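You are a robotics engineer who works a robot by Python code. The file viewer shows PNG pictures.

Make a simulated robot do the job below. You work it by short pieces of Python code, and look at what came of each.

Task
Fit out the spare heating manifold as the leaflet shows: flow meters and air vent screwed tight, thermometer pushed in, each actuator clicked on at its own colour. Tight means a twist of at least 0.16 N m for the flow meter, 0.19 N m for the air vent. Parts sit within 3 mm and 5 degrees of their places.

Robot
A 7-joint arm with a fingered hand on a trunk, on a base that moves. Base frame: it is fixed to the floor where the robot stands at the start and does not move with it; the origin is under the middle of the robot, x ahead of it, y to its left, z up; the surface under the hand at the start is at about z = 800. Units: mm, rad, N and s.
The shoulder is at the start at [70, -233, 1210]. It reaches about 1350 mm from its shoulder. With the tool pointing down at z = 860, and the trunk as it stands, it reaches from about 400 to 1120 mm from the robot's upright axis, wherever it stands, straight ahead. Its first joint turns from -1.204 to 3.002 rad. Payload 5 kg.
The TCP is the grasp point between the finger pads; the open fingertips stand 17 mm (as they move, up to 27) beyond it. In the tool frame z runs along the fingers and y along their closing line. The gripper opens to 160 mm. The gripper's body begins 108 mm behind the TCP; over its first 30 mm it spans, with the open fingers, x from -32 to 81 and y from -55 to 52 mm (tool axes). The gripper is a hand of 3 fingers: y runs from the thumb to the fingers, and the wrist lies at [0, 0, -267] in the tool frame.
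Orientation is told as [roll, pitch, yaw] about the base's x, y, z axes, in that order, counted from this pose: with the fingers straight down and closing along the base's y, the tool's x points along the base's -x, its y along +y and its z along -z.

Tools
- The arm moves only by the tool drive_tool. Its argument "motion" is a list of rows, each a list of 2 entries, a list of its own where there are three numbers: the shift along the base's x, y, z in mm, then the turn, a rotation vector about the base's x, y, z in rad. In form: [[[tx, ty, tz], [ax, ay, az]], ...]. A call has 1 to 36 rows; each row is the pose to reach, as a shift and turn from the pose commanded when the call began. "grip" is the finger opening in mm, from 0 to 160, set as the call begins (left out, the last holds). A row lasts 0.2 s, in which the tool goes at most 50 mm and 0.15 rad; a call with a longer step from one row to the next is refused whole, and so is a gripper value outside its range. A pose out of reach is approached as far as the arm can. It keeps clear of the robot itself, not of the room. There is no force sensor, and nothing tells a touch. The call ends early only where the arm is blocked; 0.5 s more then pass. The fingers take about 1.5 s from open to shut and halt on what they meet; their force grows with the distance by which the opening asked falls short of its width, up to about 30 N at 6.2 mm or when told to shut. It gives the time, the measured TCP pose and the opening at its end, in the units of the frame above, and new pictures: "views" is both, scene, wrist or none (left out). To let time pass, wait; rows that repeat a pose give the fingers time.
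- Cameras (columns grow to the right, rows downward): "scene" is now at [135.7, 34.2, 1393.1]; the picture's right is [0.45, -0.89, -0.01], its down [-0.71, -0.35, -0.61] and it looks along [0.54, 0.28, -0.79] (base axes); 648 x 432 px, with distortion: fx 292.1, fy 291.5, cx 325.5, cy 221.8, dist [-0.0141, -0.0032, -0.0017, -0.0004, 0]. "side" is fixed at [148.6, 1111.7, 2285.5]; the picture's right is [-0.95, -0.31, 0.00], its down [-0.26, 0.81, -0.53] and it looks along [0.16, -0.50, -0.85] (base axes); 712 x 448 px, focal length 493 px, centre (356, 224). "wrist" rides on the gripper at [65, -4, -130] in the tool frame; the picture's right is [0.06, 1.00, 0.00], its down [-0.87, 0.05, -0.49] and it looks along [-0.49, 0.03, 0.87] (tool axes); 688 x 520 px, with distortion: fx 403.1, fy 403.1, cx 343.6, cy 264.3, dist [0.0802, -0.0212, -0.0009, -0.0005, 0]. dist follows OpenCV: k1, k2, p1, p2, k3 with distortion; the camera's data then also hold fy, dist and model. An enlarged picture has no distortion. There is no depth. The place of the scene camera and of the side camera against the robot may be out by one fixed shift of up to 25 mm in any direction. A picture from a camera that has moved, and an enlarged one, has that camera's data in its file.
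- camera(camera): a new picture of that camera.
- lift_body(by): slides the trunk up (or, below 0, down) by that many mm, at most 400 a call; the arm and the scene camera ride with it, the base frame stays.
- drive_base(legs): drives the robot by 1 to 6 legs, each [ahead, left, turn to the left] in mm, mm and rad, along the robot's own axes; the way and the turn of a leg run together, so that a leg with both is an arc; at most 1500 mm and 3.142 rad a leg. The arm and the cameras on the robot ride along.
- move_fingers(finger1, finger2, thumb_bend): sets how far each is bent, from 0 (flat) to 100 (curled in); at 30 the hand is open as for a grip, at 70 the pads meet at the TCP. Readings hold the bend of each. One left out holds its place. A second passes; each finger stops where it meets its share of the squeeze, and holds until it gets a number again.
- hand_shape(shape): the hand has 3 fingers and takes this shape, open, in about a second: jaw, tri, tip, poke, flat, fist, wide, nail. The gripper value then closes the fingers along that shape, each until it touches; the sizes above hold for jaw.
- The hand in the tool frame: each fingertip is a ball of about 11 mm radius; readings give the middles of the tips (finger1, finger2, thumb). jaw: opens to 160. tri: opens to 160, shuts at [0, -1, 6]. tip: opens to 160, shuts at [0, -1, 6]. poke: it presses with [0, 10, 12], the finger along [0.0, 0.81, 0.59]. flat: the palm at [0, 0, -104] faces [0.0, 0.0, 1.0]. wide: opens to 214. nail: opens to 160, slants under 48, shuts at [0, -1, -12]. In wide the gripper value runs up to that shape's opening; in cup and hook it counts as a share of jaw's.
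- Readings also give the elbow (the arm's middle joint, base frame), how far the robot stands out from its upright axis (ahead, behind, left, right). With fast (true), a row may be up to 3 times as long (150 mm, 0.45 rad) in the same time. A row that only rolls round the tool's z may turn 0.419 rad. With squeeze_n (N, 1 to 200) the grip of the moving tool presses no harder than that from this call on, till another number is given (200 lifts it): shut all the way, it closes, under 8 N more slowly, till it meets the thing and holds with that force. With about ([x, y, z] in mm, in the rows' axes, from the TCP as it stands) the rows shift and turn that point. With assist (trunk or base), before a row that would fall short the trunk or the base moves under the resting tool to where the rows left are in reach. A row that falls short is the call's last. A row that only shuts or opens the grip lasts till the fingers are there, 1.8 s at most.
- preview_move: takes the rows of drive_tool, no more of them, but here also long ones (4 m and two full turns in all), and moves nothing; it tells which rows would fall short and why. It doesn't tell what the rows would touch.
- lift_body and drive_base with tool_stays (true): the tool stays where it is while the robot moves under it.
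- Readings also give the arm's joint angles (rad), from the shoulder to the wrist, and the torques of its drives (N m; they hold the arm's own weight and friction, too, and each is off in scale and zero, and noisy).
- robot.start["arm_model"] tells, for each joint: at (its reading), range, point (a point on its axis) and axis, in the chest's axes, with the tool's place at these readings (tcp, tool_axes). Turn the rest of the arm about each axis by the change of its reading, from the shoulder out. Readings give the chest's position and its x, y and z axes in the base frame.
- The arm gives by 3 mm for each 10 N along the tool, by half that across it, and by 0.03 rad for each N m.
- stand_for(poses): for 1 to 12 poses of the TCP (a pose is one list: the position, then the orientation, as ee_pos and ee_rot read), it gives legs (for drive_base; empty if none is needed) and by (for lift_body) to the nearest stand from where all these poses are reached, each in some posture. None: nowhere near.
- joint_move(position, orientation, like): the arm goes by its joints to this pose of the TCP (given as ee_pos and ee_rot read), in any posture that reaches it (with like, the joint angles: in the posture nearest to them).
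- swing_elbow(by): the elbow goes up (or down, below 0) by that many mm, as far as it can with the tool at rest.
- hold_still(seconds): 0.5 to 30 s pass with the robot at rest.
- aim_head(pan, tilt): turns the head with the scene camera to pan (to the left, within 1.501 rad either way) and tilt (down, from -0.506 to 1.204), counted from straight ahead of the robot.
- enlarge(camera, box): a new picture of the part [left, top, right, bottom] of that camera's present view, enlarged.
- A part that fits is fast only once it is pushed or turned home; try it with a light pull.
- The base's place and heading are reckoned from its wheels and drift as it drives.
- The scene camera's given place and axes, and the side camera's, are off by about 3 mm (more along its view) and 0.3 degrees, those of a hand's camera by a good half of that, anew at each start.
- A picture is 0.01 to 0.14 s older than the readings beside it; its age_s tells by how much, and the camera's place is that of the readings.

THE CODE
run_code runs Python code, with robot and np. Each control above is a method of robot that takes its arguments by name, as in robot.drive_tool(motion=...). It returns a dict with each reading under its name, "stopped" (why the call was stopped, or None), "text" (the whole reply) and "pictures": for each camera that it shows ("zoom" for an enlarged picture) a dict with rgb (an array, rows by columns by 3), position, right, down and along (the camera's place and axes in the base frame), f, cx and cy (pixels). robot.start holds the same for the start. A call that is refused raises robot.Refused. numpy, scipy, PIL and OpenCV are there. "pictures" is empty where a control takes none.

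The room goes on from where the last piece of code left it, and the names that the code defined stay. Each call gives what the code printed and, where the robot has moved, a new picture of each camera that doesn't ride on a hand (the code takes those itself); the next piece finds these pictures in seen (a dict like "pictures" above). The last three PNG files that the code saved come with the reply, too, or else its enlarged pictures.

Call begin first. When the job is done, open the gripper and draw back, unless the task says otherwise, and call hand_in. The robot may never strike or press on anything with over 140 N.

Request:
begin()

```text
The code runs in /workdir/runs/start0.
t: 0.0
ee_pos: [672.7, -291.0, 1092.9]
ee_rot: [0.002, 0.002, 0.0]
finger_gap: 159.9
shape: jaw
bend: [30.0, 30.0, 30.0]
fingertips: [[14.8, 89.6, 6.6], [-15.1, 89.8, 7.3], [0.6, -92.9, 5.4]]
joint angles: [2.299, 0.81, -2.032, 1.997, -1.461, 0.473, 1.098]
joint torques: [30.3, -19.14, 25.32, -6.2, -0.13, -0.4, 0.45]
elbow: [387.9, -618.6, 1472.4]
trunk travel left (down, up): [-600.0, 340.0]
robot x, y, heading: [-2.5, 2.1, 0.004]
stands out: [735.0, 280.0, 280.0, 717.0]
chest position: [5.7, -5.6, 1208.9]
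chest axes: [[1.0, 0.0, -0.0039], [0.0, 1.0, 0.0044], [0.0039, -0.0044, 1.0]]
head pan, tilt: [0.466, 0.916]
at 0 s; pictures: scene, side
```

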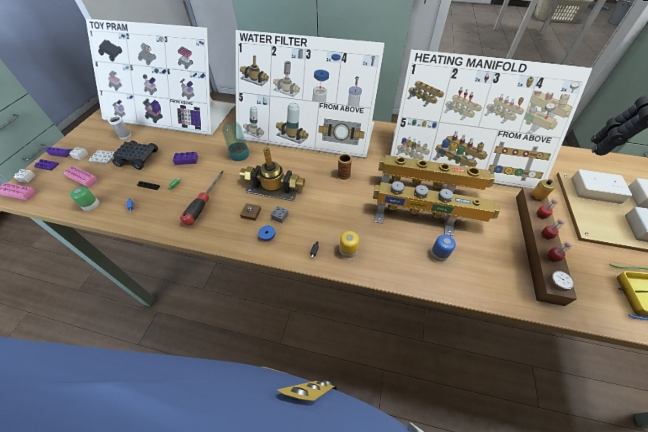

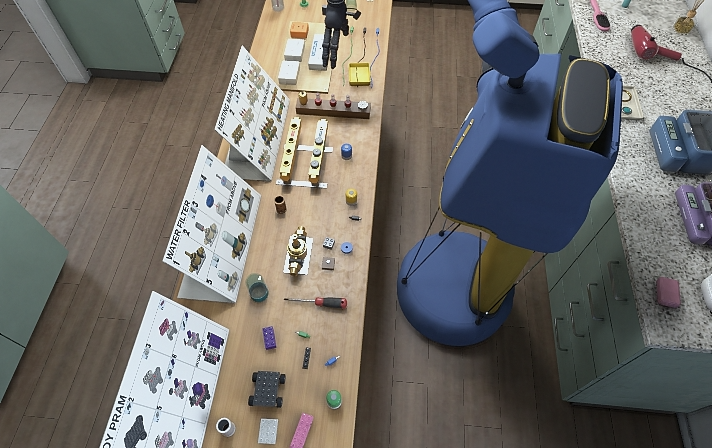

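```python
import json
from PIL import Image
print({k:v for k,v in robot.start.items() if k not in('pictures','text')})
def save(p,name):
    Image.fromarray(p['rgb']).save(name)
r=robot.enlarge(camera='scene',box=[390,40,600,190]); save(r['pictures']['zoom'],'a.png')
print(r['text'])
r=robot.enlarge(camera='scene',box=[360,140,520,270]); save(r['pictures']['zoom'],'b.png')
r=robot.enlarge(camera='scene',box=[480,160,648,320]); save(r['pictures']['zoom'],'c.png')
```

```text
{'stopped': None, 't': 0.0, 'ee_pos': [672.7, -291.0, 1092.9], 'ee_rot': [0.002, 0.002, 0.0], 'finger_gap': 159.9, 'shape': 'jaw', 'bend': [30.0, 30.0, 30.0], 'fingertips': [[14.8, 89.6, 6.6], [-15.1, 89.8, 7.3], [0.6, -92.9, 5.4]], 'joint angles': [2.299, 0.81, -2.032, 1.997, -1.461, 0.473, 1.098], 'joint torques': [30.3, -19.14, 25.32, -6.2, -0.13, -0.4, 0.45], 'elbow': [387.9, -618.6, 1472.4], 'trunk travel left (down, up)': [-600.0, 340.0], 'robot x, y, heading': [-2.5, 2.1, 0.004], 'stands out': [735.0, 280.0, 280.0, 717.0], 'chest position': [5.7, -5.6, 1208.9], 'chest axes': [[1.0, 0.0, -0.0039], [0.0, 1.0, 0.0044], [0.0039, -0.0044, 1.0]], 'head pan, tilt': [0.466, 0.916], 'arm_model': {'at': [2.29947, 0.80966, -2.03139, 1.99666, -1.46171, 0.47333, 1.09746], 'range': [[-1.15192, 2.96706], [-0.40143, 2.56563], [-2.56563, 2.56563], [0.03491, 2.51327], [-1.46608, 1.46608], [-2.00713, 2.00713], [-3.00197, 3.00197]], 'point': [[65.3, -140.0, 1.4], [65.3, -227.9, 1.8], [151.7, -349.6, 80.0], [382.7, -610.1, 266.4], [623.7, -259.9, 241.3], [662.5, -280.1, 157.9], [662.8, -280.6, 102.9]], 'axis': [[0.0, -1.0, 0.0044], [0.6687, -0.0033, -0.7435], [0.5128, -0.7221, 0.4644], [-0.3597, 0.3104, 0.8799], [0.7891, -0.4021, 0.4644], [0.4558, 0.8901, -0.0039], [0.0068, -0.0078, -0.9999]], 'slides': [False, False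, False, False, False, False, False], 'tcp': [664.3, -282.2, -108.8], 'tool_axes': [[-1.0, -0.0001, -0.0068], [0.0, 1.0, -0.0078], [0.0068, -0.0078, -0.9999]]}}
2.83 times; it has an f, cx and cy of its own
at 0 s; pictures: a.png, b.png, c.png
```

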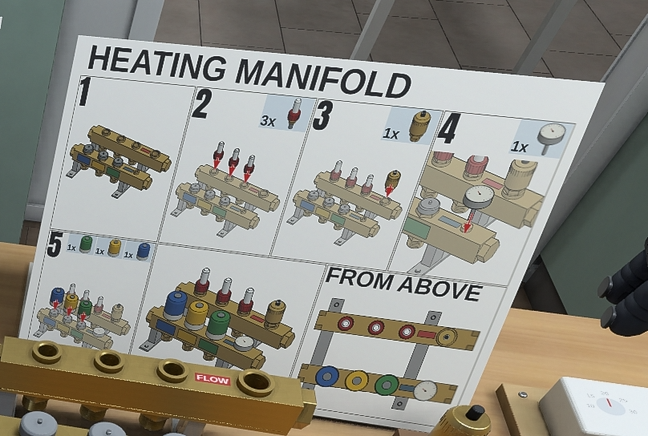

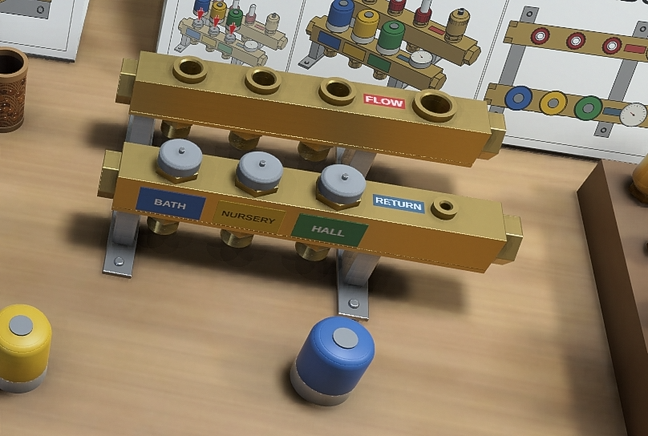

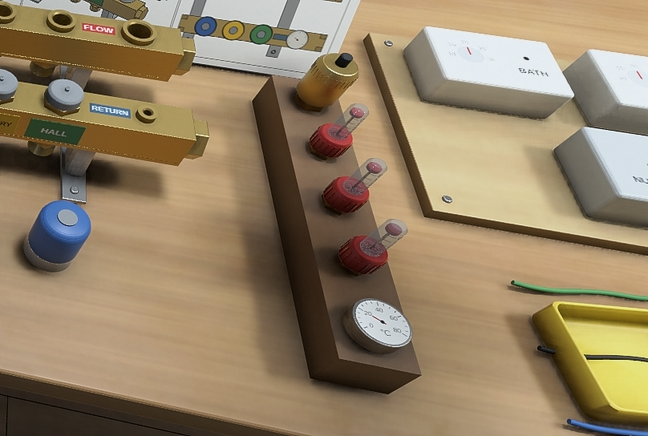

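```python
r=robot.enlarge(camera='scene',box=[400,55,500,125]); save(r['pictures']['zoom'],'a.png')
r=robot.enlarge(camera='scene',box=[485,65,590,135]); save(r['pictures']['zoom'],'b.png')
r=robot.enlarge(camera='scene',box=[390,110,570,190]); save(r['pictures']['zoom'],'c.png')
```

```text
at 0 s; pictures: a.png, b.png, c.png
```

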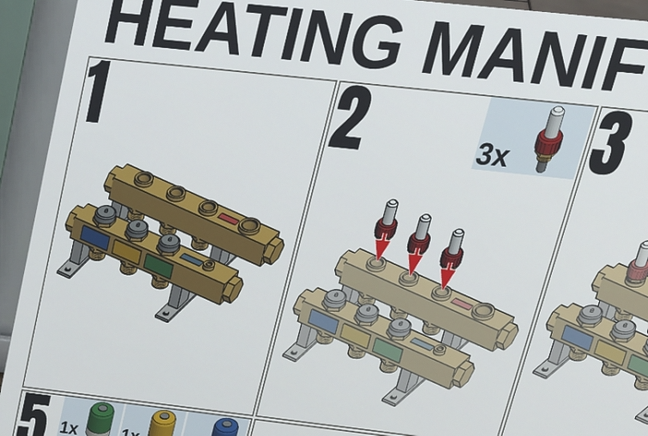

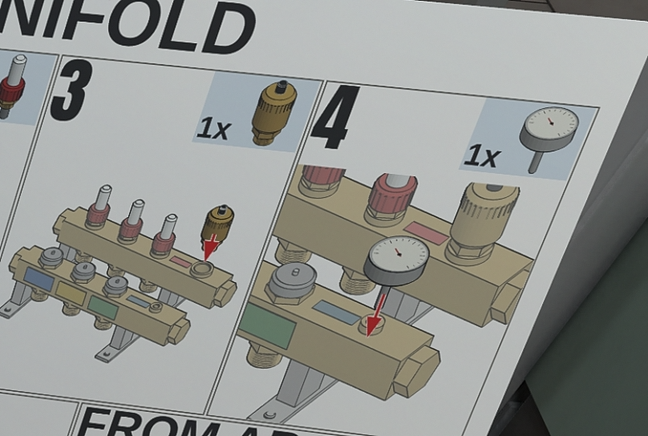

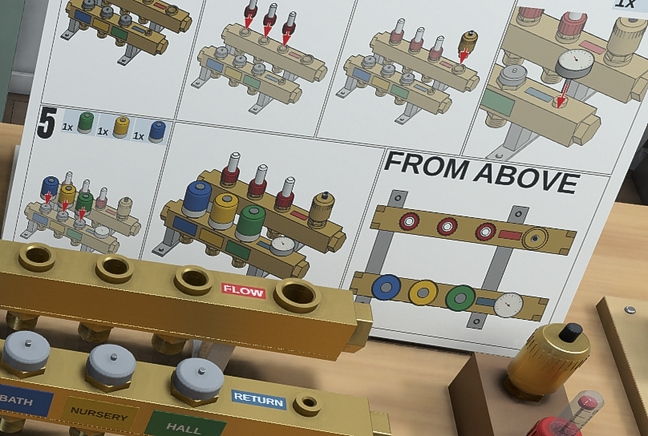

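```python
r=robot.enlarge(camera='scene',box=[0,110,220,250]); save(r['pictures']['zoom'],'a.png')
r=robot.enlarge(camera='scene',box=[200,130,400,270]); save(r['pictures']['zoom'],'b.png')
r=robot.enlarge(camera='side',box=[240,60,420,220]); save(r['pictures']['zoom'],'c.png')
print({k:v for k,v in r['pictures']['zoom'].items() if k!='rgb'})
print({k:v for k,v in robot.start['pictures']['scene'].items() if k!='rgb'})
```

```text
{'position': array([ 148.6, 1111.7, 2285.5]), 'right': array([-0.9505, -0.3107,  0.    ]), 'down': array([-0.2636,  0.8064, -0.5293]), 'along': array([ 0.1645, -0.5031, -0.8484]), 'f': 1379.6, 'cx': 428.8, 'cy': 459.2, 'age_s': 0.092}
{'position': array([ 135.7,   34.2, 1393.1]), 'right': array([ 0.4489, -0.8936, -0.0056]), 'down': array([-0.7113, -0.3535, -0.6075]), 'along': array([ 0.5408,  0.2767, -0.7943]), 'f': 292.1, 'cx': 325.5, 'cy': 221.8, 'fy': 291.5, 'dist': array([-0.0141, -0.0032, -0.0017, -0.0004,  0.    ]), 'model': 'radial', 'age_s': 0.03}
at 0 s; pictures: a.png, b.png, c.png
```

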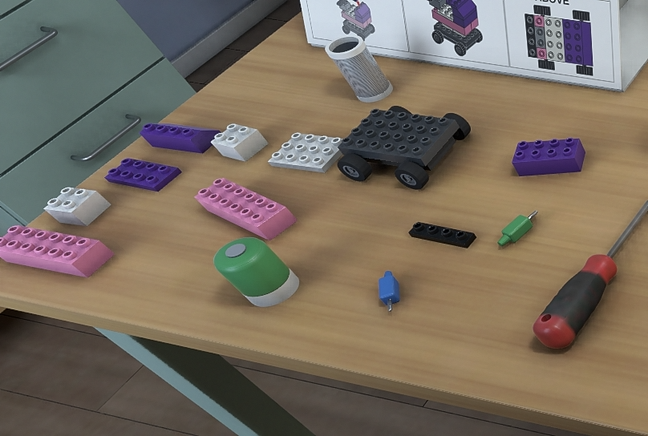

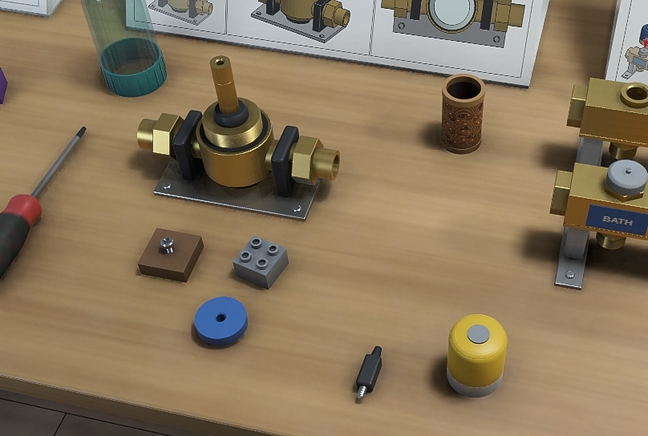

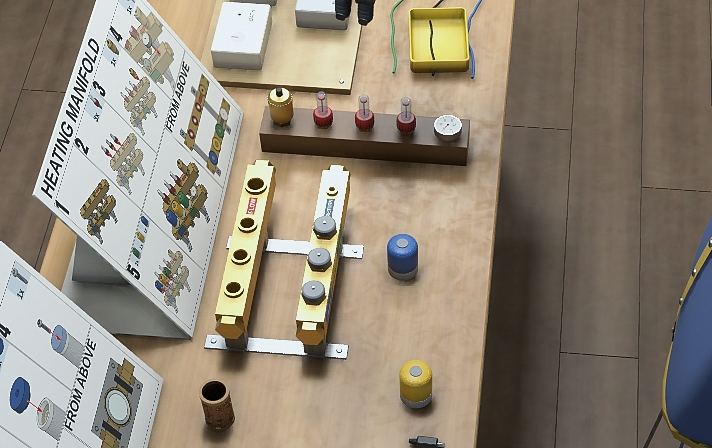

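```python
import cv2, time
from scipy.spatial.transform import Rotation as Rot
np.set_printoptions(precision=2,suppress=True,linewidth=150)
def ray(p,u,v):
    f=p['f'];fy=p.get('fy',f)
    if p.get('dist') is not None and np.any(p['dist']):
        K=np.array([[f,0,p['cx']],[0,fy,p['cy']],[0,0,1.]])
        x,y=cv2.undistortPoints(np.array([[[u,v]]],float),K,np.array(p['dist'],float))[0,0]
    else: x=(u-p['cx'])/f;y=(v-p['cy'])/fy
    d=x*np.array(p['right'])+y*np.array(p['down'])+np.array(p['along'])
    return np.array(p['position'],float),d/np.linalg.norm(d)
def onz(p,u,v,z):
    o,d=ray(p,u,v);return o+d*(z-o[2])/d[2]
def proj(p,P):
    P=np.atleast_2d(np.array(P,float))-np.array(p['position'])
    X=np.c_[P@np.array(p['right']),P@np.array(p['down']),P@np.array(p['along'])]
    f=p['f'];fy=p.get('fy',f)
    K=np.array([[f,0,p['cx']],[0,fy,p['cy']],[0,0,1.]])
    d=np.array(p['dist'],float) if p.get('dist') is not None else np.zeros(5)
    return cv2.projectPoints(X,np.zeros(3),np.zeros(3),K,d)[0][:,0]
def tri(obs):
    A=np.zeros((3,3));b=np.zeros(3);rs=[]
    for p,u,v in obs:
        o,d=ray(p,u,v);M=np.eye(3)-np.outer(d,d);A+=M;b+=M@o;rs.append((o,M))
    X=np.linalg.solve(A,b)
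    return X,[round(float(np.linalg.norm(M@(X-o))),2) for o,M in rs]
sd=r['pictures']['zoom']
sb=robot.enlarge(camera='scene',box=[360,140,520,270])['pictures']['zoom']
sc=robot.enlarge(camera='scene',box=[480,160,648,320])['pictures']['zoom']
for n,a,b in [('f1',(189,66),(233,289)),('f2',(262,76),(241,256)),('f3',(337,88),(248,224)),('vent',(434,101),(256,185)),('th',(445,205),(333,190)),('v1',(180,150),(314,290)),('v2',(262,162),(319,257)),('v3',(345,177),(325,224)),('blue',(344,337),(403,243)),('yel',(21,326),(415,369)),('screw',(121,262),(339,351)),('screw2',(354,304),(354,251))]:
    print(n,tri([(sb,*a),(sd,*b)]))
for n,a,b in [('ventT',(345,58),(279,91)),('m1',(359,110),(322,95)),('m2',(377,165),(364,98)),('m3',(398,228),(405,101)),('thermo',(382,322),(448,125))]:
    print(n,tri([(sc,*a),(sd,*b)]))
s0=robot.start['pictures']
print('green',tri([(s0['scene'],79,193),(s0['side'],335,398)]))
```

```text
f1 (array([734.64, 125.12, 900.67]), [1.08, 1.08])
f2 (array([745.14,  72.22, 902.68]), [0.76, 0.76])
f3 (array([757.02,  18.64, 902.66]), [0.97, 0.97])
vent (array([772.33, -47.93, 904.14]), [0.9, 0.9])
th (array([670.73, -71.83, 904.29]), [0.66, 0.66])
v1 (array([632.21, 101.94, 912.42]), [0.05, 0.05])
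v2 (array([645.6 ,  48.53, 912.36]), [0.46, 0.46])
v3 (array([657.08,  -5.5 , 912.8 ]), [0.27, 0.27])
blue (array([561.1 , -39.77, 871.46]), [0.66, 0.66])
yel (array([480.06, 150.15, 867.93]), [1.83, 1.83])
screw (array([598.07, 118.  , 817.24]), [0.07, 0.07])
screw2 (array([635.95, -47.34, 819.24]), [0.88, 0.88])
ventT (array([ 803.63, -214.77,  912.73]), [1.91, 1.91])
m1 (array([ 744.05, -227.65,  911.17]), [1.9, 1.9])
m2 (array([ 686.2 , -240.86,  911.25]), [1.5, 1.5])
m3 (array([ 630.93, -256.67,  908.03]), [1.23, 1.23])
thermo (array([ 570.3 , -266.52,  872.16]), [0.76, 0.76])
green (array([303.81, 828.04, 853.74]), [0.44, 0.44])
at 0 s; pictures: 011_zoom.png, 012_zoom.png
```

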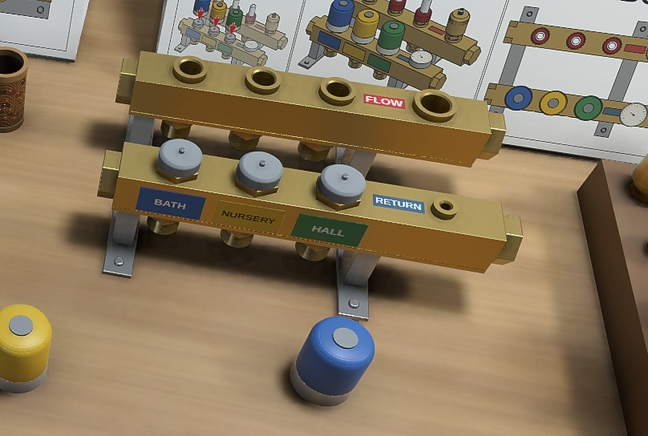

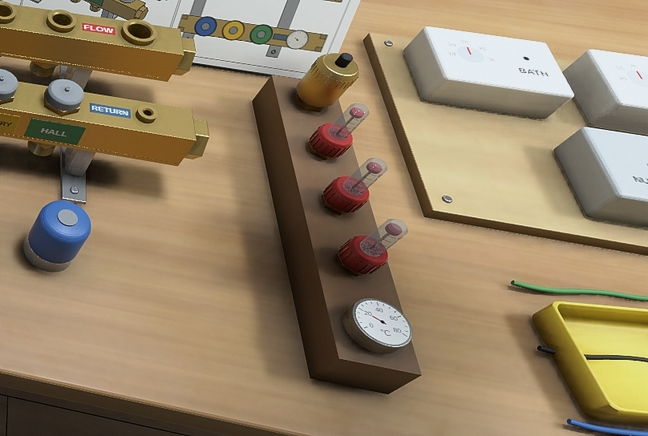

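```python
print('TL',tri([(s0['scene'],414,50),(s0['side'],215,127)]))
print('TR',tri([(s0['scene'],592,67),(s0['side'],245,45)]))
print('BR',tri([(s0['scene'],537,188),(s0['side'],289,98)]))
r=robot.camera(camera='wrist'); w=r['pictures']['wrist']; save(w,'a.png')
print({k:v for k,v in w.items() if k!='rgb'})
print(r['text'])
r=robot.aim_head(pan=-0.35,tilt=0.7); save(r['pictures']['scene'],'b.png')
print(r['text'])
```

```text
TL (array([ 937.17,  187.16, 1078.28]), [4.32, 4.32])
TR (array([1010.9 , -205.99, 1089.05]), [4.28, 4.28])
BR (array([ 875.26, -230.99,  837.01]), [9.77, 9.77])
{'position': array([ 607.8, -296.4, 1224.2]), 'right': array([-0.06,  1.  ,  0.  ]), 'down': array([0.87, 0.05, 0.49]), 'along': array([ 0.49,  0.03, -0.87]), 'f': 403.1, 'cx': 343.6, 'cy': 264.3, 'fy': 403.1, 'dist': array([ 0.08, -0.02, -0.  , -0.  ,  0.  ]), 'model': 'radial', 'age_s': 0.017}
taken
t: 1.5
ee_pos: [672.7, -291.2, 1092.8]
ee_rot: [0.002, 0.002, 0.0]
finger_gap: 159.9
shape: jaw
bend: [30.0, 30.0, 30.0]
fingertips: [[14.8, 89.6, 6.6], [-15.1, 89.8, 7.3], [0.6, -92.9, 5.4]]
joint angles: [2.299, 0.81, -2.032, 1.997, -1.463, 0.475, 1.096]
joint torques: [29.53, -18.21, 25.51, -7.38, -0.4, -0.39, 0.34]
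elbow: [387.8, -616.8, 1470.5]
trunk travel left (down, up): [-600.0, 340.0]
robot x, y, heading: [-2.5, 2.1, 0.004]
stands out: [736.0, 280.0, 280.0, 717.0]
chest position: [5.7, -5.6, 1208.9]
chest axes: [[1.0, 0.0, -0.0039], [0.0, 1.0, 0.0044], [0.0039, -0.0044, 1.0]]
head pan, tilt: [-0.349, 0.702]
at 2 s; pictures: scene, side, a.png, b.png
```

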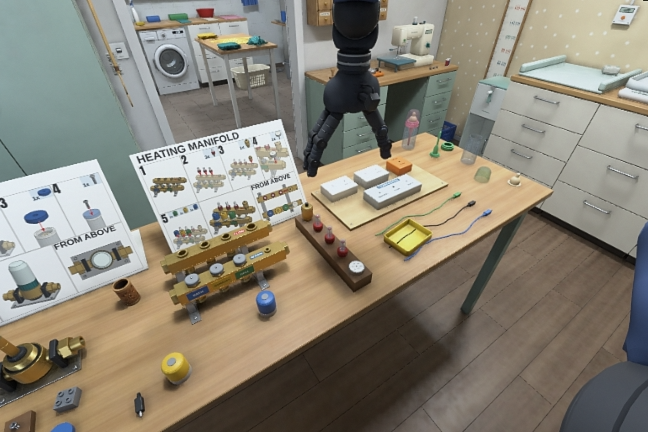

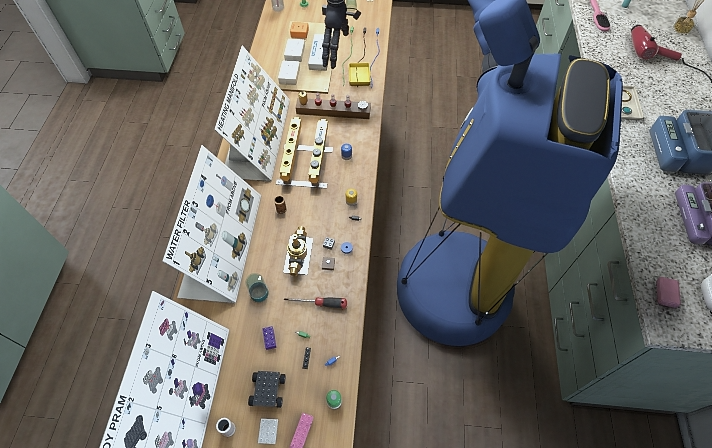

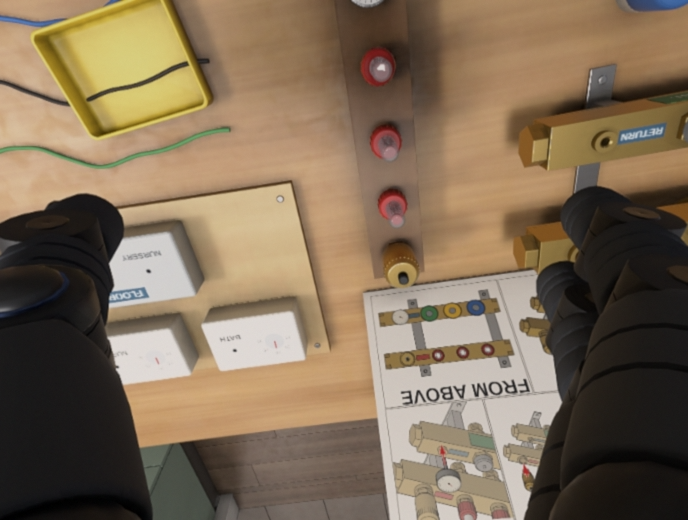

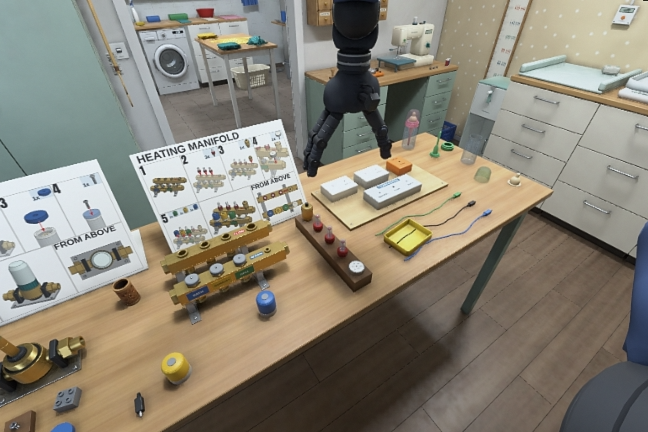

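```python
R0=np.diag([-1.,1,-1])
def Rof(rpy): return Rot.from_euler('xyz',rpy).as_matrix()@R0
def rpyof(R): return Rot.from_matrix(R@R0).as_euler('xyz')
last=r
def rd(r):
    print('t',r['t'],'pos',r['ee_pos'],'rot',r['ee_rot'],'gap',r['finger_gap'],'stopped',r['stopped'])
    print('  tips',r['fingertips'],'bend',r['bend'],'q',r['joint angles'],'tau',r['joint torques'])
ims=[]
for sh in ['jaw','tri','tip','nail']:
    robot.hand_shape(shape=sh)
    r=robot.drive_tool(motion=[[[0,0,0],[0,0,0]]],grip=30,views='wrist'); rd(r)
    z=robot.enlarge(camera='scene',box=[290,50,420,190])['pictures']['zoom']
    ims.append((z['rgb'],r['pictures']['wrist']['rgb']))
Image.fromarray(np.hstack([i[0] for i in ims])).save('a.png')
Image.fromarray(np.vstack([np.hstack([i[1] for i in ims[:2]]),np.hstack([i[1] for i in ims[2:]])])).save('b.png')
```

```text
t 6.0 pos [671.7, -290.9, 1094.3] rot [0.002, 0.002, 0.0] gap 30.3 stopped None
  tips [[15.2, 25.0, 6.4], [-14.4, 24.6, 6.3], [0.6, -26.7, 4.5]] bend [63.0, 63.0, 62.0] q [2.3, 0.81, -2.028, 1.998, -1.464, 0.476, 1.1] tau [29.54, -18.68, 25.44, -6.85, -0.45, -0.34, 0.36]
t 10.0 pos [671.9, -290.9, 1094.1] rot [0.002, 0.002, 0.0] gap 28.9 stopped None
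  tips [[15.6, 25.3, 6.3], [-15.8, 24.8, 7.0], [0.1, -27.1, 5.0]] bend [63.0, 63.0, 63.0] q [2.3, 0.81, -2.028, 1.998, -1.464, 0.476, 1.098] tau [30.29, -18.47, 25.13, -7.59, -0.29, -0.18, 0.28]
t 14.0 pos [671.9, -290.9, 1094.1] rot [0.002, 0.002, 0.0] gap 29.0 stopped None
  tips [[15.0, 24.7, 6.2], [-15.5, 25.3, 6.8], [0.5, -26.9, 4.9]] bend [63.0, 63.0, 63.0] q [2.3, 0.81, -2.028, 1.998, -1.464, 0.476, 1.098] tau [29.83, -17.54, 25.19, -6.72, -0.51, -0.42, 0.35]
t 17.6 pos [671.9, -290.9, 1094.1] rot [0.002, 0.002, 0.0] gap 30.4 stopped None
  tips [[14.9, 23.8, -11.1], [-15.3, 24.0, -12.0], [-0.3, -29.0, -11.9]] bend [68.0, 68.0, 52.0] q [2.3, 0.81, -2.028, 1.998, -1.464, 0.476, 1.098] tau [29.87, -18.72, 24.97, -7.31, -0.41, -0.28, 0.58]
at 18 s; pictures: scene, side, b.png
```

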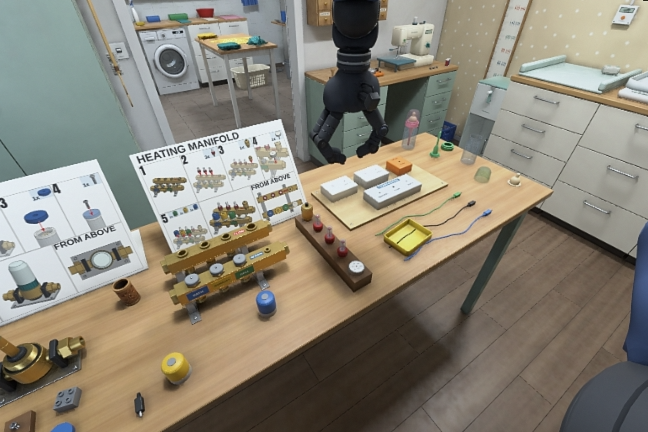

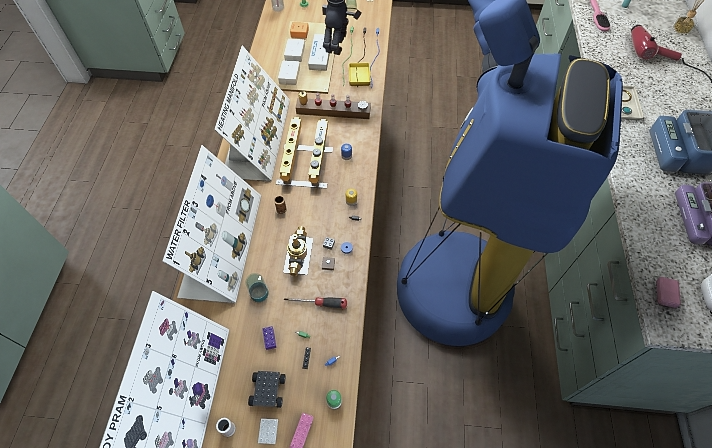

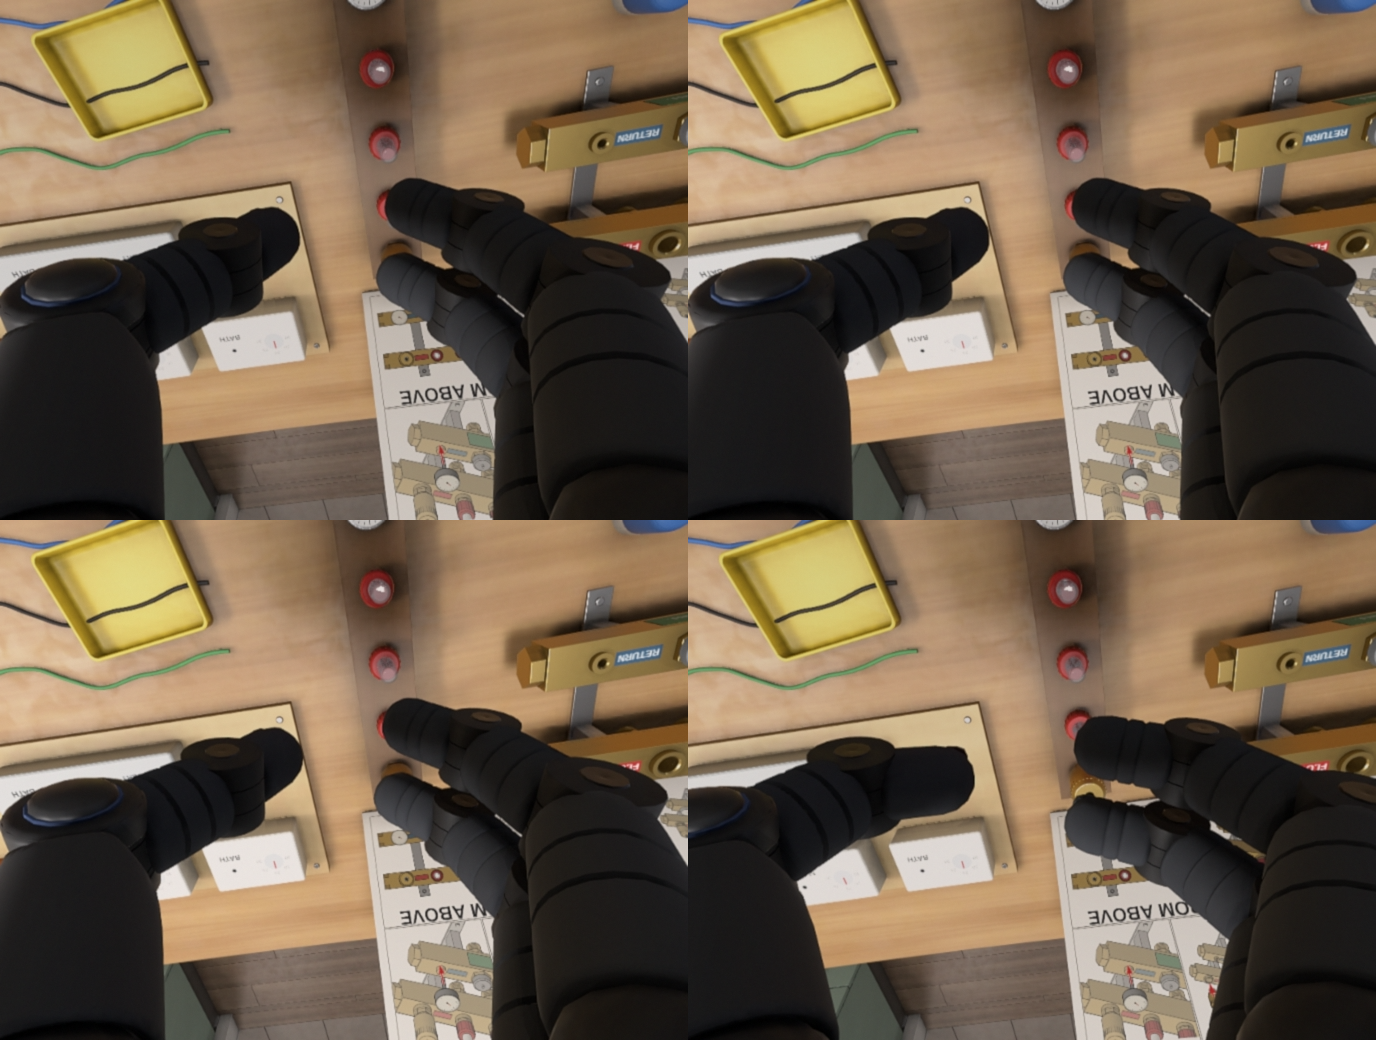

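View /workdir/runs/start0/a.png

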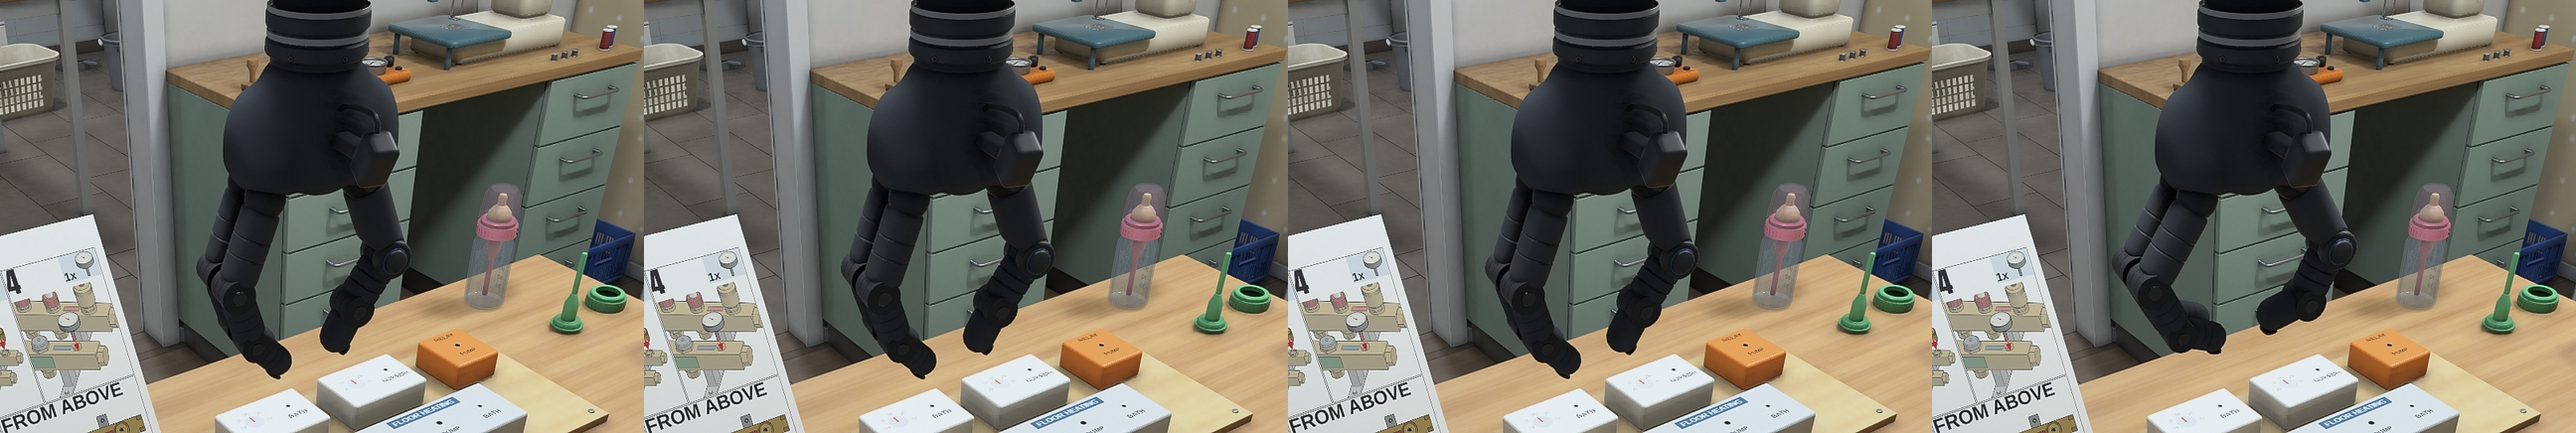

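```python
robot.hand_shape(shape='jaw')
r=robot.drive_tool(motion=[[[0,0,0],[0,0,0]]],grip=160); rd(r)
CP=np.array([672.7,-291.0,1092.9]); CR=Rof([0,0,0])
LOG=[]
def Ryaw(y): return Rof([0,0,y])
def path(poses,grip=None,views=None,**kw):
    """poses: absolute commanded (p,R) rows"""
    global CP,CR,last
    r=None
    for i in range(0,len(poses),36):
        ch=poses[i:i+36]
        rows=[[list(map(float,p-CP)),list(map(float,Rot.from_matrix(R@CR.T).as_rotvec()))] for p,R in ch]
        a=dict(motion=rows,**kw)
        if grip is not None and i==0: a['grip']=grip
        if views and i+36>=len(poses): a['views']=views
        r=robot.drive_tool(**a); last=r; LOG.append(r)
        CP,CR=np.array(ch[-1][0],float),ch[-1][1]
        if r['stopped']:
            print('STOPPED',r['stopped']); print(r['text'])
            CP=np.array(r['ee_pos']);CR=Rof(r['ee_rot'])
            raise RuntimeError('stopped')
    return r
def interp(p0,Ra,p1,Rb,step=30,rstep=0.12):
    rv=Rot.from_matrix(Rb@Ra.T).as_rotvec()
    n=max(1,int(np.ceil(np.linalg.norm(p1-p0)/step)),int(np.ceil(np.linalg.norm(rv)/rstep)))
    return [(p0+(p1-p0)*k/n,Rot.from_rotvec(rv*k/n).as_matrix()@Ra) for k in range(1,n+1)]
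def go(p=None,R=None,step=30,rstep=0.12,**kw):
    p=CP.copy() if p is None else np.array(p,float)
    if R is None: R=CR
    elif np.isscalar(R): R=Ryaw(R)
    return path(interp(CP,CR,p,R,step,rstep),**kw)
def grip(g,**kw): return path([(CP.copy(),CR)],grip=g,**kw)
SV=[]
def snap(store=True):
    r=robot.camera(camera='wrist'); p=r['pictures']['wrist']
    if 'ee_pos' in r: p['ee_pos']=np.array(r['ee_pos']);p['ee_R']=Rof(r['ee_rot'])
    else: p['ee_pos']=np.array(last['ee_pos']);p['ee_R']=Rof(last['ee_rot'])
    if store: SV.append(p)
    return p
def tile(ps,name,cols=2):
    ims=[p['rgb'] if isinstance(p,dict) else p for p in ps]
    h=max(i.shape[0] for i in ims);w=max(i.shape[1] for i in ims)
    rows=(len(ims)+cols-1)//cols
    out=np.zeros((h*rows,w*cols,3),np.uint8)
    for k,i in enumerate(ims): out[(k//cols)*h:(k//cols)*h+i.shape[0],(k%cols)*w:(k%cols)*w+i.shape[1]]=i
    Image.fromarray(out).save(name)
YM=0.22
for p,y in [([620,-240,1020],YM),([680,-130,1020],YM),([640,20,1020],YM),([570,20,1020],YM)]:
    r=go(p,y); rd(r); snap()
tile(SV,'s1.png')
print(robot.camera(camera='wrist').keys())
```

```text
t 18.9 pos [671.9, -290.9, 1094.2] rot [0.002, 0.002, 0.0] gap 159.8 stopped None
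  tips [[14.8, 90.3, 5.6], [-14.9, 89.9, 5.7], [-0.8, -93.4, 4.2]] bend [30.0, 30.0, 30.0] q [2.3, 0.81, -2.028, 1.998, -1.464, 0.476, 1.098] tau [30.1, -18.49, 24.59, -7.56, -0.44, -0.4, 0.48]
t 20.1 pos [619.3, -239.9, 1021.4] rot [-0.004, 0.0, 0.217] gap 159.8 stopped None
  tips [[14.8, 90.3, 5.6], [-14.9, 89.9, 5.7], [-0.8, -93.4, 4.2]] bend [30.0, 30.0, 29.0] q [2.313, 0.757, -2.143, 2.187, -1.257, 0.4, 1.119] tau [29.59, -15.34, 23.01, -6.16, -0.17, -0.31, 0.4]
t 21.5 pos [678.6, -130.1, 1019.4] rot [-0.003, 0.002, 0.216] gap 159.8 stopped None
  tips [[14.8, 90.3, 5.6], [-14.9, 89.9, 5.7], [-0.8, -93.4, 4.2]] bend [30.0, 30.0, 29.0] q [2.227, 0.539, -2.08, 2.019, -1.206, 0.433, 1.197] tau [34.5, -7.53, 24.71, -7.71, -0.32, -0.49, 0.45]
t 23.2 pos [637.0, 21.0, 1022.5] rot [-0.003, -0.001, 0.216] gap 159.8 stopped None
  tips [[14.8, 90.3, 5.6], [-14.9, 89.9, 5.7], [-0.8, -93.4, 4.2]] bend [30.0, 30.0, 29.0] q [2.18, 0.321, -1.95, 2.011, -1.176, 0.445, 1.449] tau [33.89, 0.87, 23.89, -7.13, -0.17, -0.32, 0.22]
t 24.2 pos [568.4, 19.8, 1023.0] rot [-0.001, -0.003, 0.219] gap 159.8 stopped None
  tips [[14.8, 90.3, 5.6], [-14.9, 89.9, 5.7], [-0.8, -93.4, 4.2]] bend [30.0, 30.0, 29.0] q [2.199, 0.34, -1.897, 2.162, -1.157, 0.426, 1.595] tau [32.48, 0.85, 23.38, -7.03, -0.33, -0.39, 0.51]
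dict_keys(['stopped', 'text', 'taken', 'pictures'])
at 24 s; pictures: scene, side, s1.png
```

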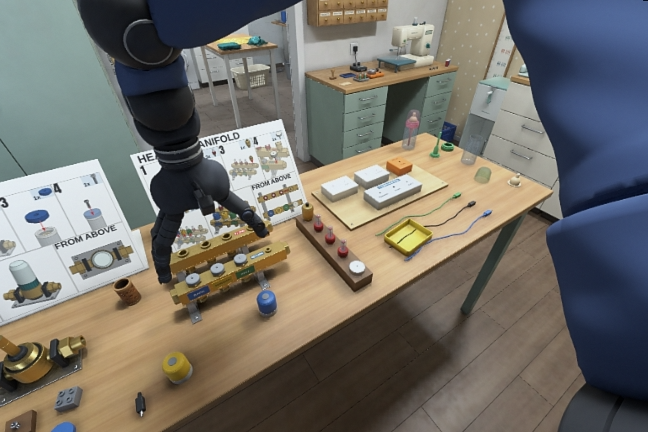

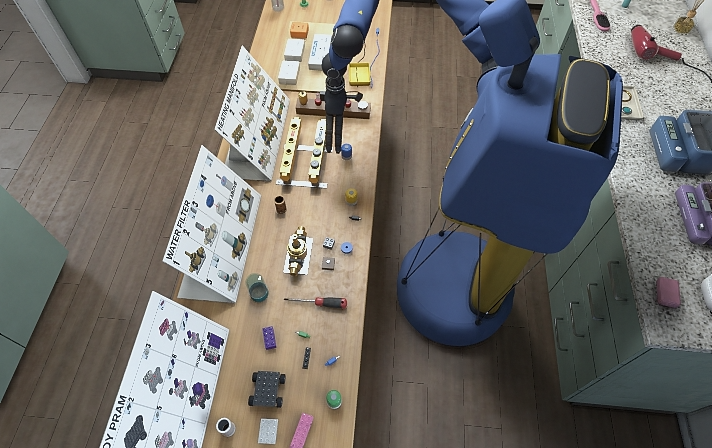

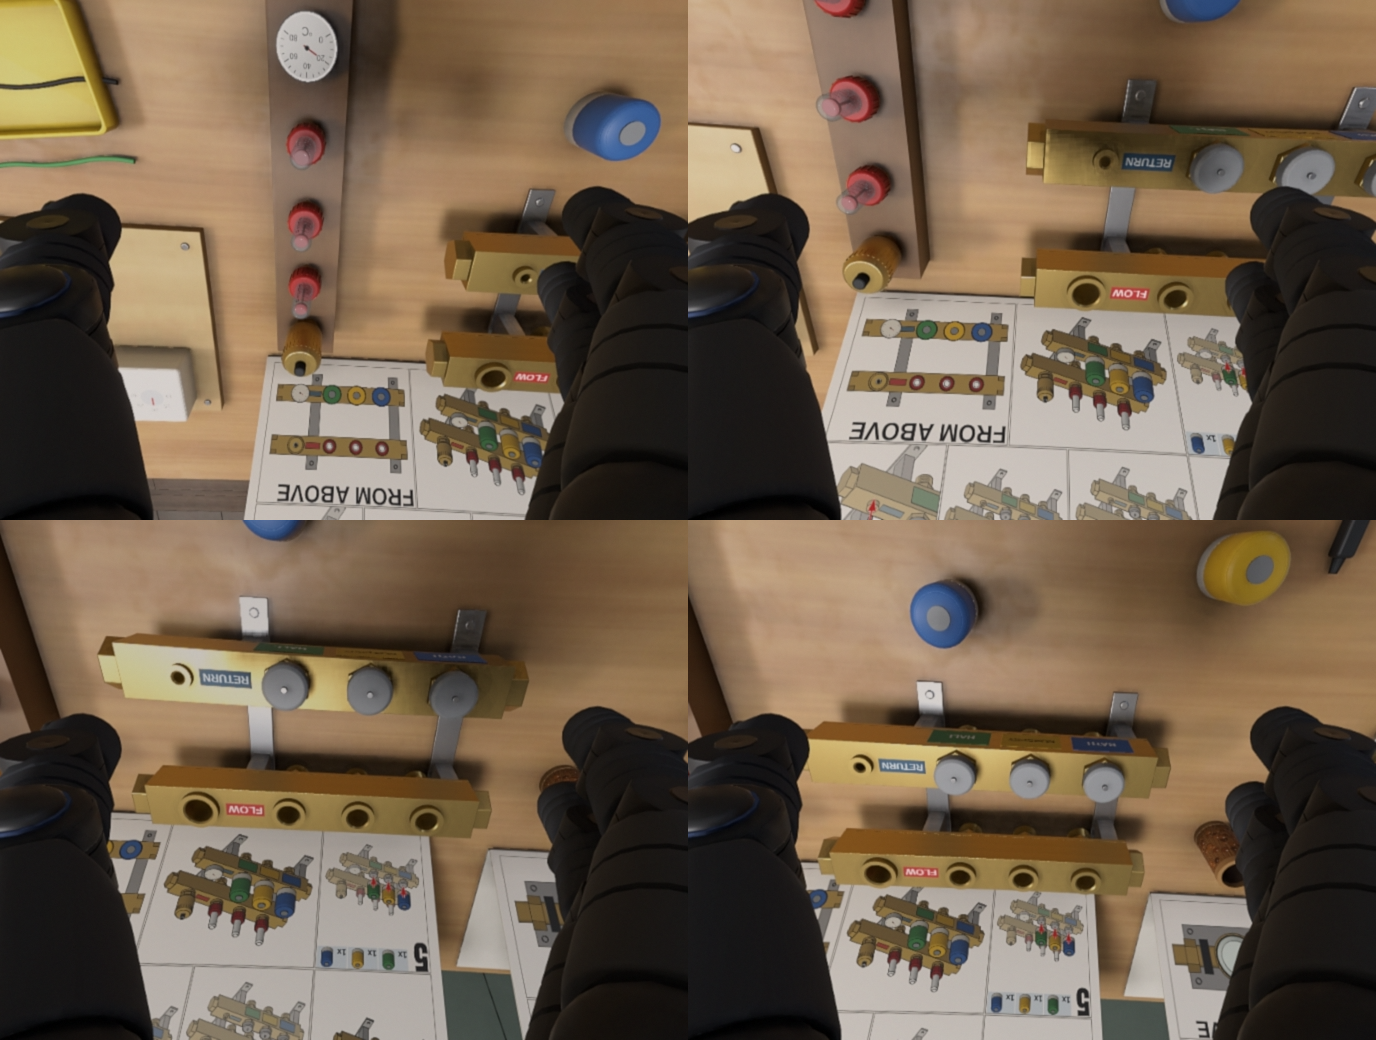

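```python
a,b,c,d=SV[:4]
print('vent',tri([(a,492,378),(b,1086-688,293),(c,200,808-520),(d,877-688,873-520)]))
print('f3',tri([(b,1176-688,298),(c,288,814-520),(d,960-688,876-520)]))
print('f1',tri([(c,427,820-520),(d,1086-688,881-520)]))
print('th',tri([(a,526,277),(b,1104-688,160),(c,178,677-520),(d,861-688,767-520)]))
print('v3',tri([(b,1220-688,172),(c,284,690-520),(d,954-688,779-520)]))
print('screw',tri([(a,539,202),(b,1141-688,96),(c,254,612-520),(d,930-688,694-520)]))
print('ventT',tri([(a,299,371),(b,859-688,283)]))
print('m1',tri([(a,302,311),(b,846-688,204)]))
print('m2',tri([(a,301,242),(b,829-688,108)]))
print('blue',tri([(a,632,133),(d,938-688,619-520)]))
r=robot.hold_still(seconds=1); rd(r)
for k in range(3):
    r=go(); rd(r)
print(r['text'])
```

```text
vent (array([772.53, -59.03, 885.01]), [0.54, 0.58, 2.06, 1.73])
f3 (array([756.51,   8.94, 886.48]), [0.51, 0.92, 0.72])
f1 (array([731.12, 115.73, 887.2 ]), [0.95, 0.95])
th (array([671.5 , -81.94, 885.76]), [1.05, 2.05, 1.16, 1.35])
v3 (array([656.66, -13.69, 897.28]), [0.85, 1.04, 0.72])
screw (array([633.21, -54.71, 804.6 ]), [0.56, 0.29, 1.01, 1.11])
ventT (array([ 802.42, -226.28,  897.22]), [0.05, 0.05])
m1 (array([ 741.99, -238.44,  897.16]), [0.67, 0.67])
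m2 (array([ 686.19, -252.55,  892.57]), [0.33, 0.33])
blue (array([561.24, -50.08, 855.09]), [1.16, 1.16])
t 25.2 pos [568.1, 20.2, 1022.7] rot [-0.004, 0.0, 0.219] gap 159.8 stopped None
  tips [[14.8, 90.3, 5.6], [-14.9, 89.9, 5.7], [-0.8, -93.4, 4.2]] bend [30.0, 30.0, 29.0] q [2.199, 0.339, -1.897, 2.161, -1.157, 0.429, 1.595] tau [32.49, 0.5, 23.12, -6.4, -0.35, -0.29, 0.36]
t 25.4 pos [568.1, 20.2, 1022.7] rot [-0.004, 0.0, 0.219] gap 159.8 stopped None
  tips [[14.8, 90.3, 5.6], [-14.9, 89.9, 5.7], [-0.8, -93.4, 4.2]] bend [30.0, 30.0, 29.0] q [2.199, 0.339, -1.897, 2.161, -1.157, 0.429, 1.595] tau [31.71, 0.09, 22.42, -6.71, -0.37, -0.34, 0.45]
t 25.7 pos [568.1, 20.2, 1022.7] rot [-0.004, 0.0, 0.219] gap 159.8 stopped None
  tips [[14.8, 90.3, 5.6], [-14.9, 89.9, 5.7], [-0.8, -93.4, 4.2]] bend [30.0, 30.0, 29.0] q [2.199, 0.339, -1.897, 2.161, -1.157, 0.429, 1.595] tau [31.7, -0.65, 22.6, -6.35, -0.35, -0.39, 0.41]
t 26.0 pos [568.2, 20.2, 1022.7] rot [-0.004, 0.0, 0.219] gap 159.8 stopped None
  tips [[14.8, 90.3, 5.6], [-14.9, 89.9, 5.7], [-0.8, -93.4, 4.2]] bend [30.0, 30.0, 29.0] q [2.199, 0.339, -1.897, 2.161, -1.157, 0.429, 1.595] tau [32.27, -0.21, 22.67, -5.91, -0.25, -0.47, 0.28]
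t: 26.0
ee_pos: [568.2, 20.2, 1022.7]
ee_rot: [-0.004, 0.0, 0.219]
finger_gap: 159.8
shape: jaw
bend: [30.0, 30.0, 29.0]
fingertips: [[14.8, 90.3, 5.6], [-14.9, 89.9, 5.7], [-0.8, -93.4, 4.2]]
joint angles: [2.199, 0.339, -1.897, 2.161, -1.157, 0.429, 1.595]
joint torques: [32.27, -0.21, 22.67, -5.91, -0.25, -0.47, 0.28]
elbow: [517.3, -384.8, 1518.7]
joints allow a turn about the tool's z of: [1.396, -4.712]
trunk travel left (down, up): [-600.0, 340.0]
robot x, y, heading: [-2.5, 2.1, 0.004]
stands out: [626.0, 280.0, 280.0, 476.0]
chest position: [4.7, -2.7, 1209.2]
chest axes: [[1.0, 0.0, -0.0041], [0.0, 1.0, 0.0024], [0.0041, -0.0024, 1.0]]
head pan, tilt: [-0.349, 0.702]
at 26 s; pictures: scene, side
```

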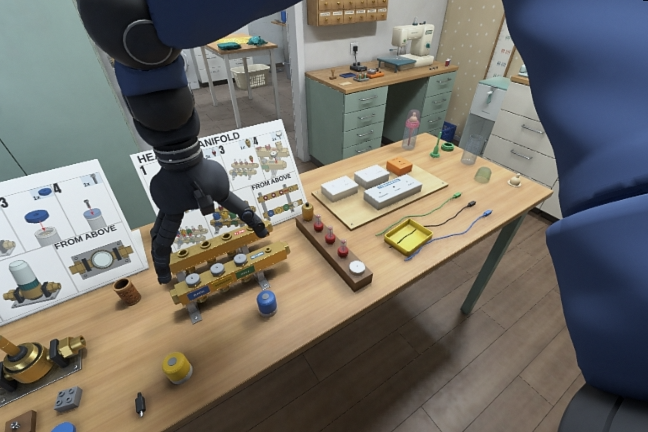

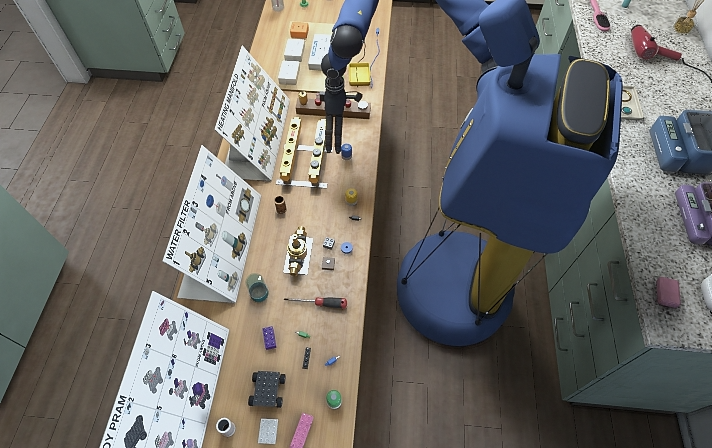

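```python
FE={'f1':[731.5,116,886],'f2':[744,62.5,886],'f3':[756.5,9,886],'fv':[772.5,-59,886],'th':[671.5,-82,886],'v1':[632,94,897],'v2':[644.5,40,897],'v3':[656.7,-13.7,897]}
FE={k:np.array(v,float) for k,v in FE.items()}
def zoom(cam,base,P,half_mm=22,minpx=None):
    u,v=proj(base,P)[0]
    dist=(np.array(P)-base['position'])@np.array(base['along'])
    if dist<=0: return None
    H,W=base['rgb'].shape[:2]
    h=max(half_mm*base['f']/dist,H/12+1); w=h*W/H
    if not(0<=u<W and 0<=v<H): return None
    l=min(max(u-w,0),W-2*w);t=min(max(v-h,0),H-2*h)
    z=robot.enlarge(camera=cam,box=[int(max(l,0)),int(max(t,0)),int(min(l+2*w,W)),int(min(t+2*h,H))])['pictures']['zoom']
    for k in('ee_pos','ee_R'):
        if k in base: z[k]=base[k]
    return z
def settle(n=2): return path([(CP.copy(),CR)]*n)
CAL=[]
def calview(p,y):
    go(p,y); r=settle(3); s=snap()
    zs={k:zoom('wrist',s,P) for k,P in FE.items()}
    CAL.append((s,zs)); print(r['ee_pos'],r['ee_rot'],r['joint angles'])
for p,y in [([700,20,960],YM),([735,40,950],YM),([700,-10,960],-0.5),([700,20,960],-1.2),([700,20,960],1.0),([700,20,960],YM+1.57)]:
    calview(p,y)
tile([c[0] for c in CAL],'s1.png',3)
```

```text
[699.1, 18.8, 962.1] [-0.002, 0.002, 0.218] [2.093, 0.29, -2.025, 1.881, -1.145, 0.382, 1.342]
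[732.7, 38.6, 951.8] [-0.002, 0.001, 0.218] [2.07, 0.237, -2.046, 1.778, -1.136, 0.398, 1.295]
[698.0, -9.7, 962.4] [0.005, -0.004, -0.504] [2.049, 0.361, -1.967, 1.908, -1.218, 0.342, 2.021]
[700.1, 20.3, 960.9] [0.002, -0.002, -1.199] [2.042, 0.309, -1.953, 1.876, -1.22, 0.353, 2.744]
[698.2, 20.9, 960.5] [0.004, -0.002, 1.001] [2.199, 0.234, -2.175, 1.897, -0.965, 0.442, 0.613]
[697.8, 20.2, 960.5] [0.0, -0.004, 1.79] [2.232, 0.215, -2.222, 1.904, -0.908, 0.457, -0.159]
at 42 s; pictures: scene, side
```

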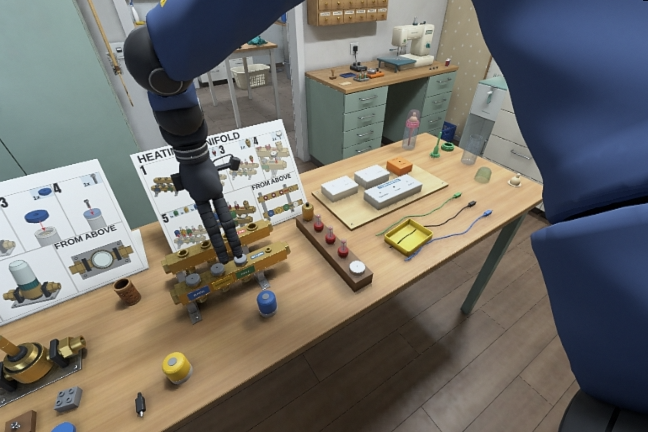

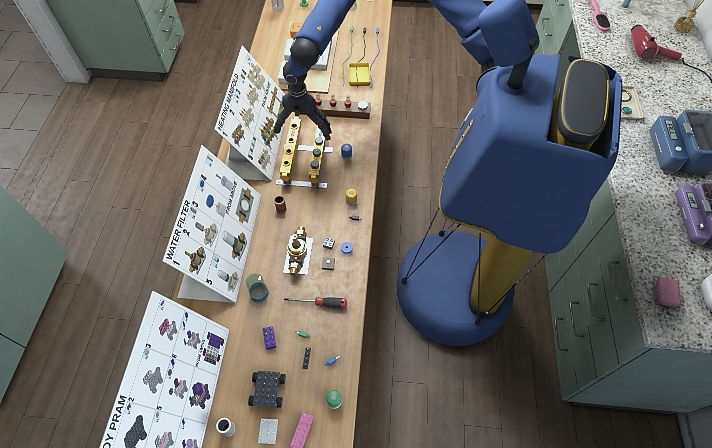

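```python
for p,y in [([700,20,960],2.6),([690,20,960],YM+3.14)]:
    calview(p,y)
def rect(p,C,half=20,s=6):
    n=int(2*half*s)
    g=(np.arange(n)-(n-1)/2)/s
    # image up = +x, image left = +y
    X=C[0]-g[:,None]+0*g[None,:];Y=C[1]-g[None,:]+0*g[:,None]
    uv=proj(p,np.c_[X.ravel(),Y.ravel(),np.full(n*n,C[2])]).reshape(n,n,2).astype(np.float32)
    return cv2.remap(p['rgb'],uv[...,0],uv[...,1],cv2.INTER_CUBIC)
ims=[]
for s,zs in CAL:
    for k in FE:
        ims.append(rect(zs[k],FE[k],20,4) if zs[k] is not None else np.zeros((160,160,3),np.uint8))
tile(ims,'s2.png',8)
```

```text
[698.9, 21.0, 961.7] [-0.003, 0.001, 2.598] [2.239, 0.208, -2.232, 1.906, -0.894, 0.456, -0.96]
[688.7, 19.8, 961.8] [0.003, 0.003, -2.921] [2.262, 0.195, -2.253, 1.93, -0.864, 0.459, -1.696]
at 47 s; pictures: scene, side, s2.png
```

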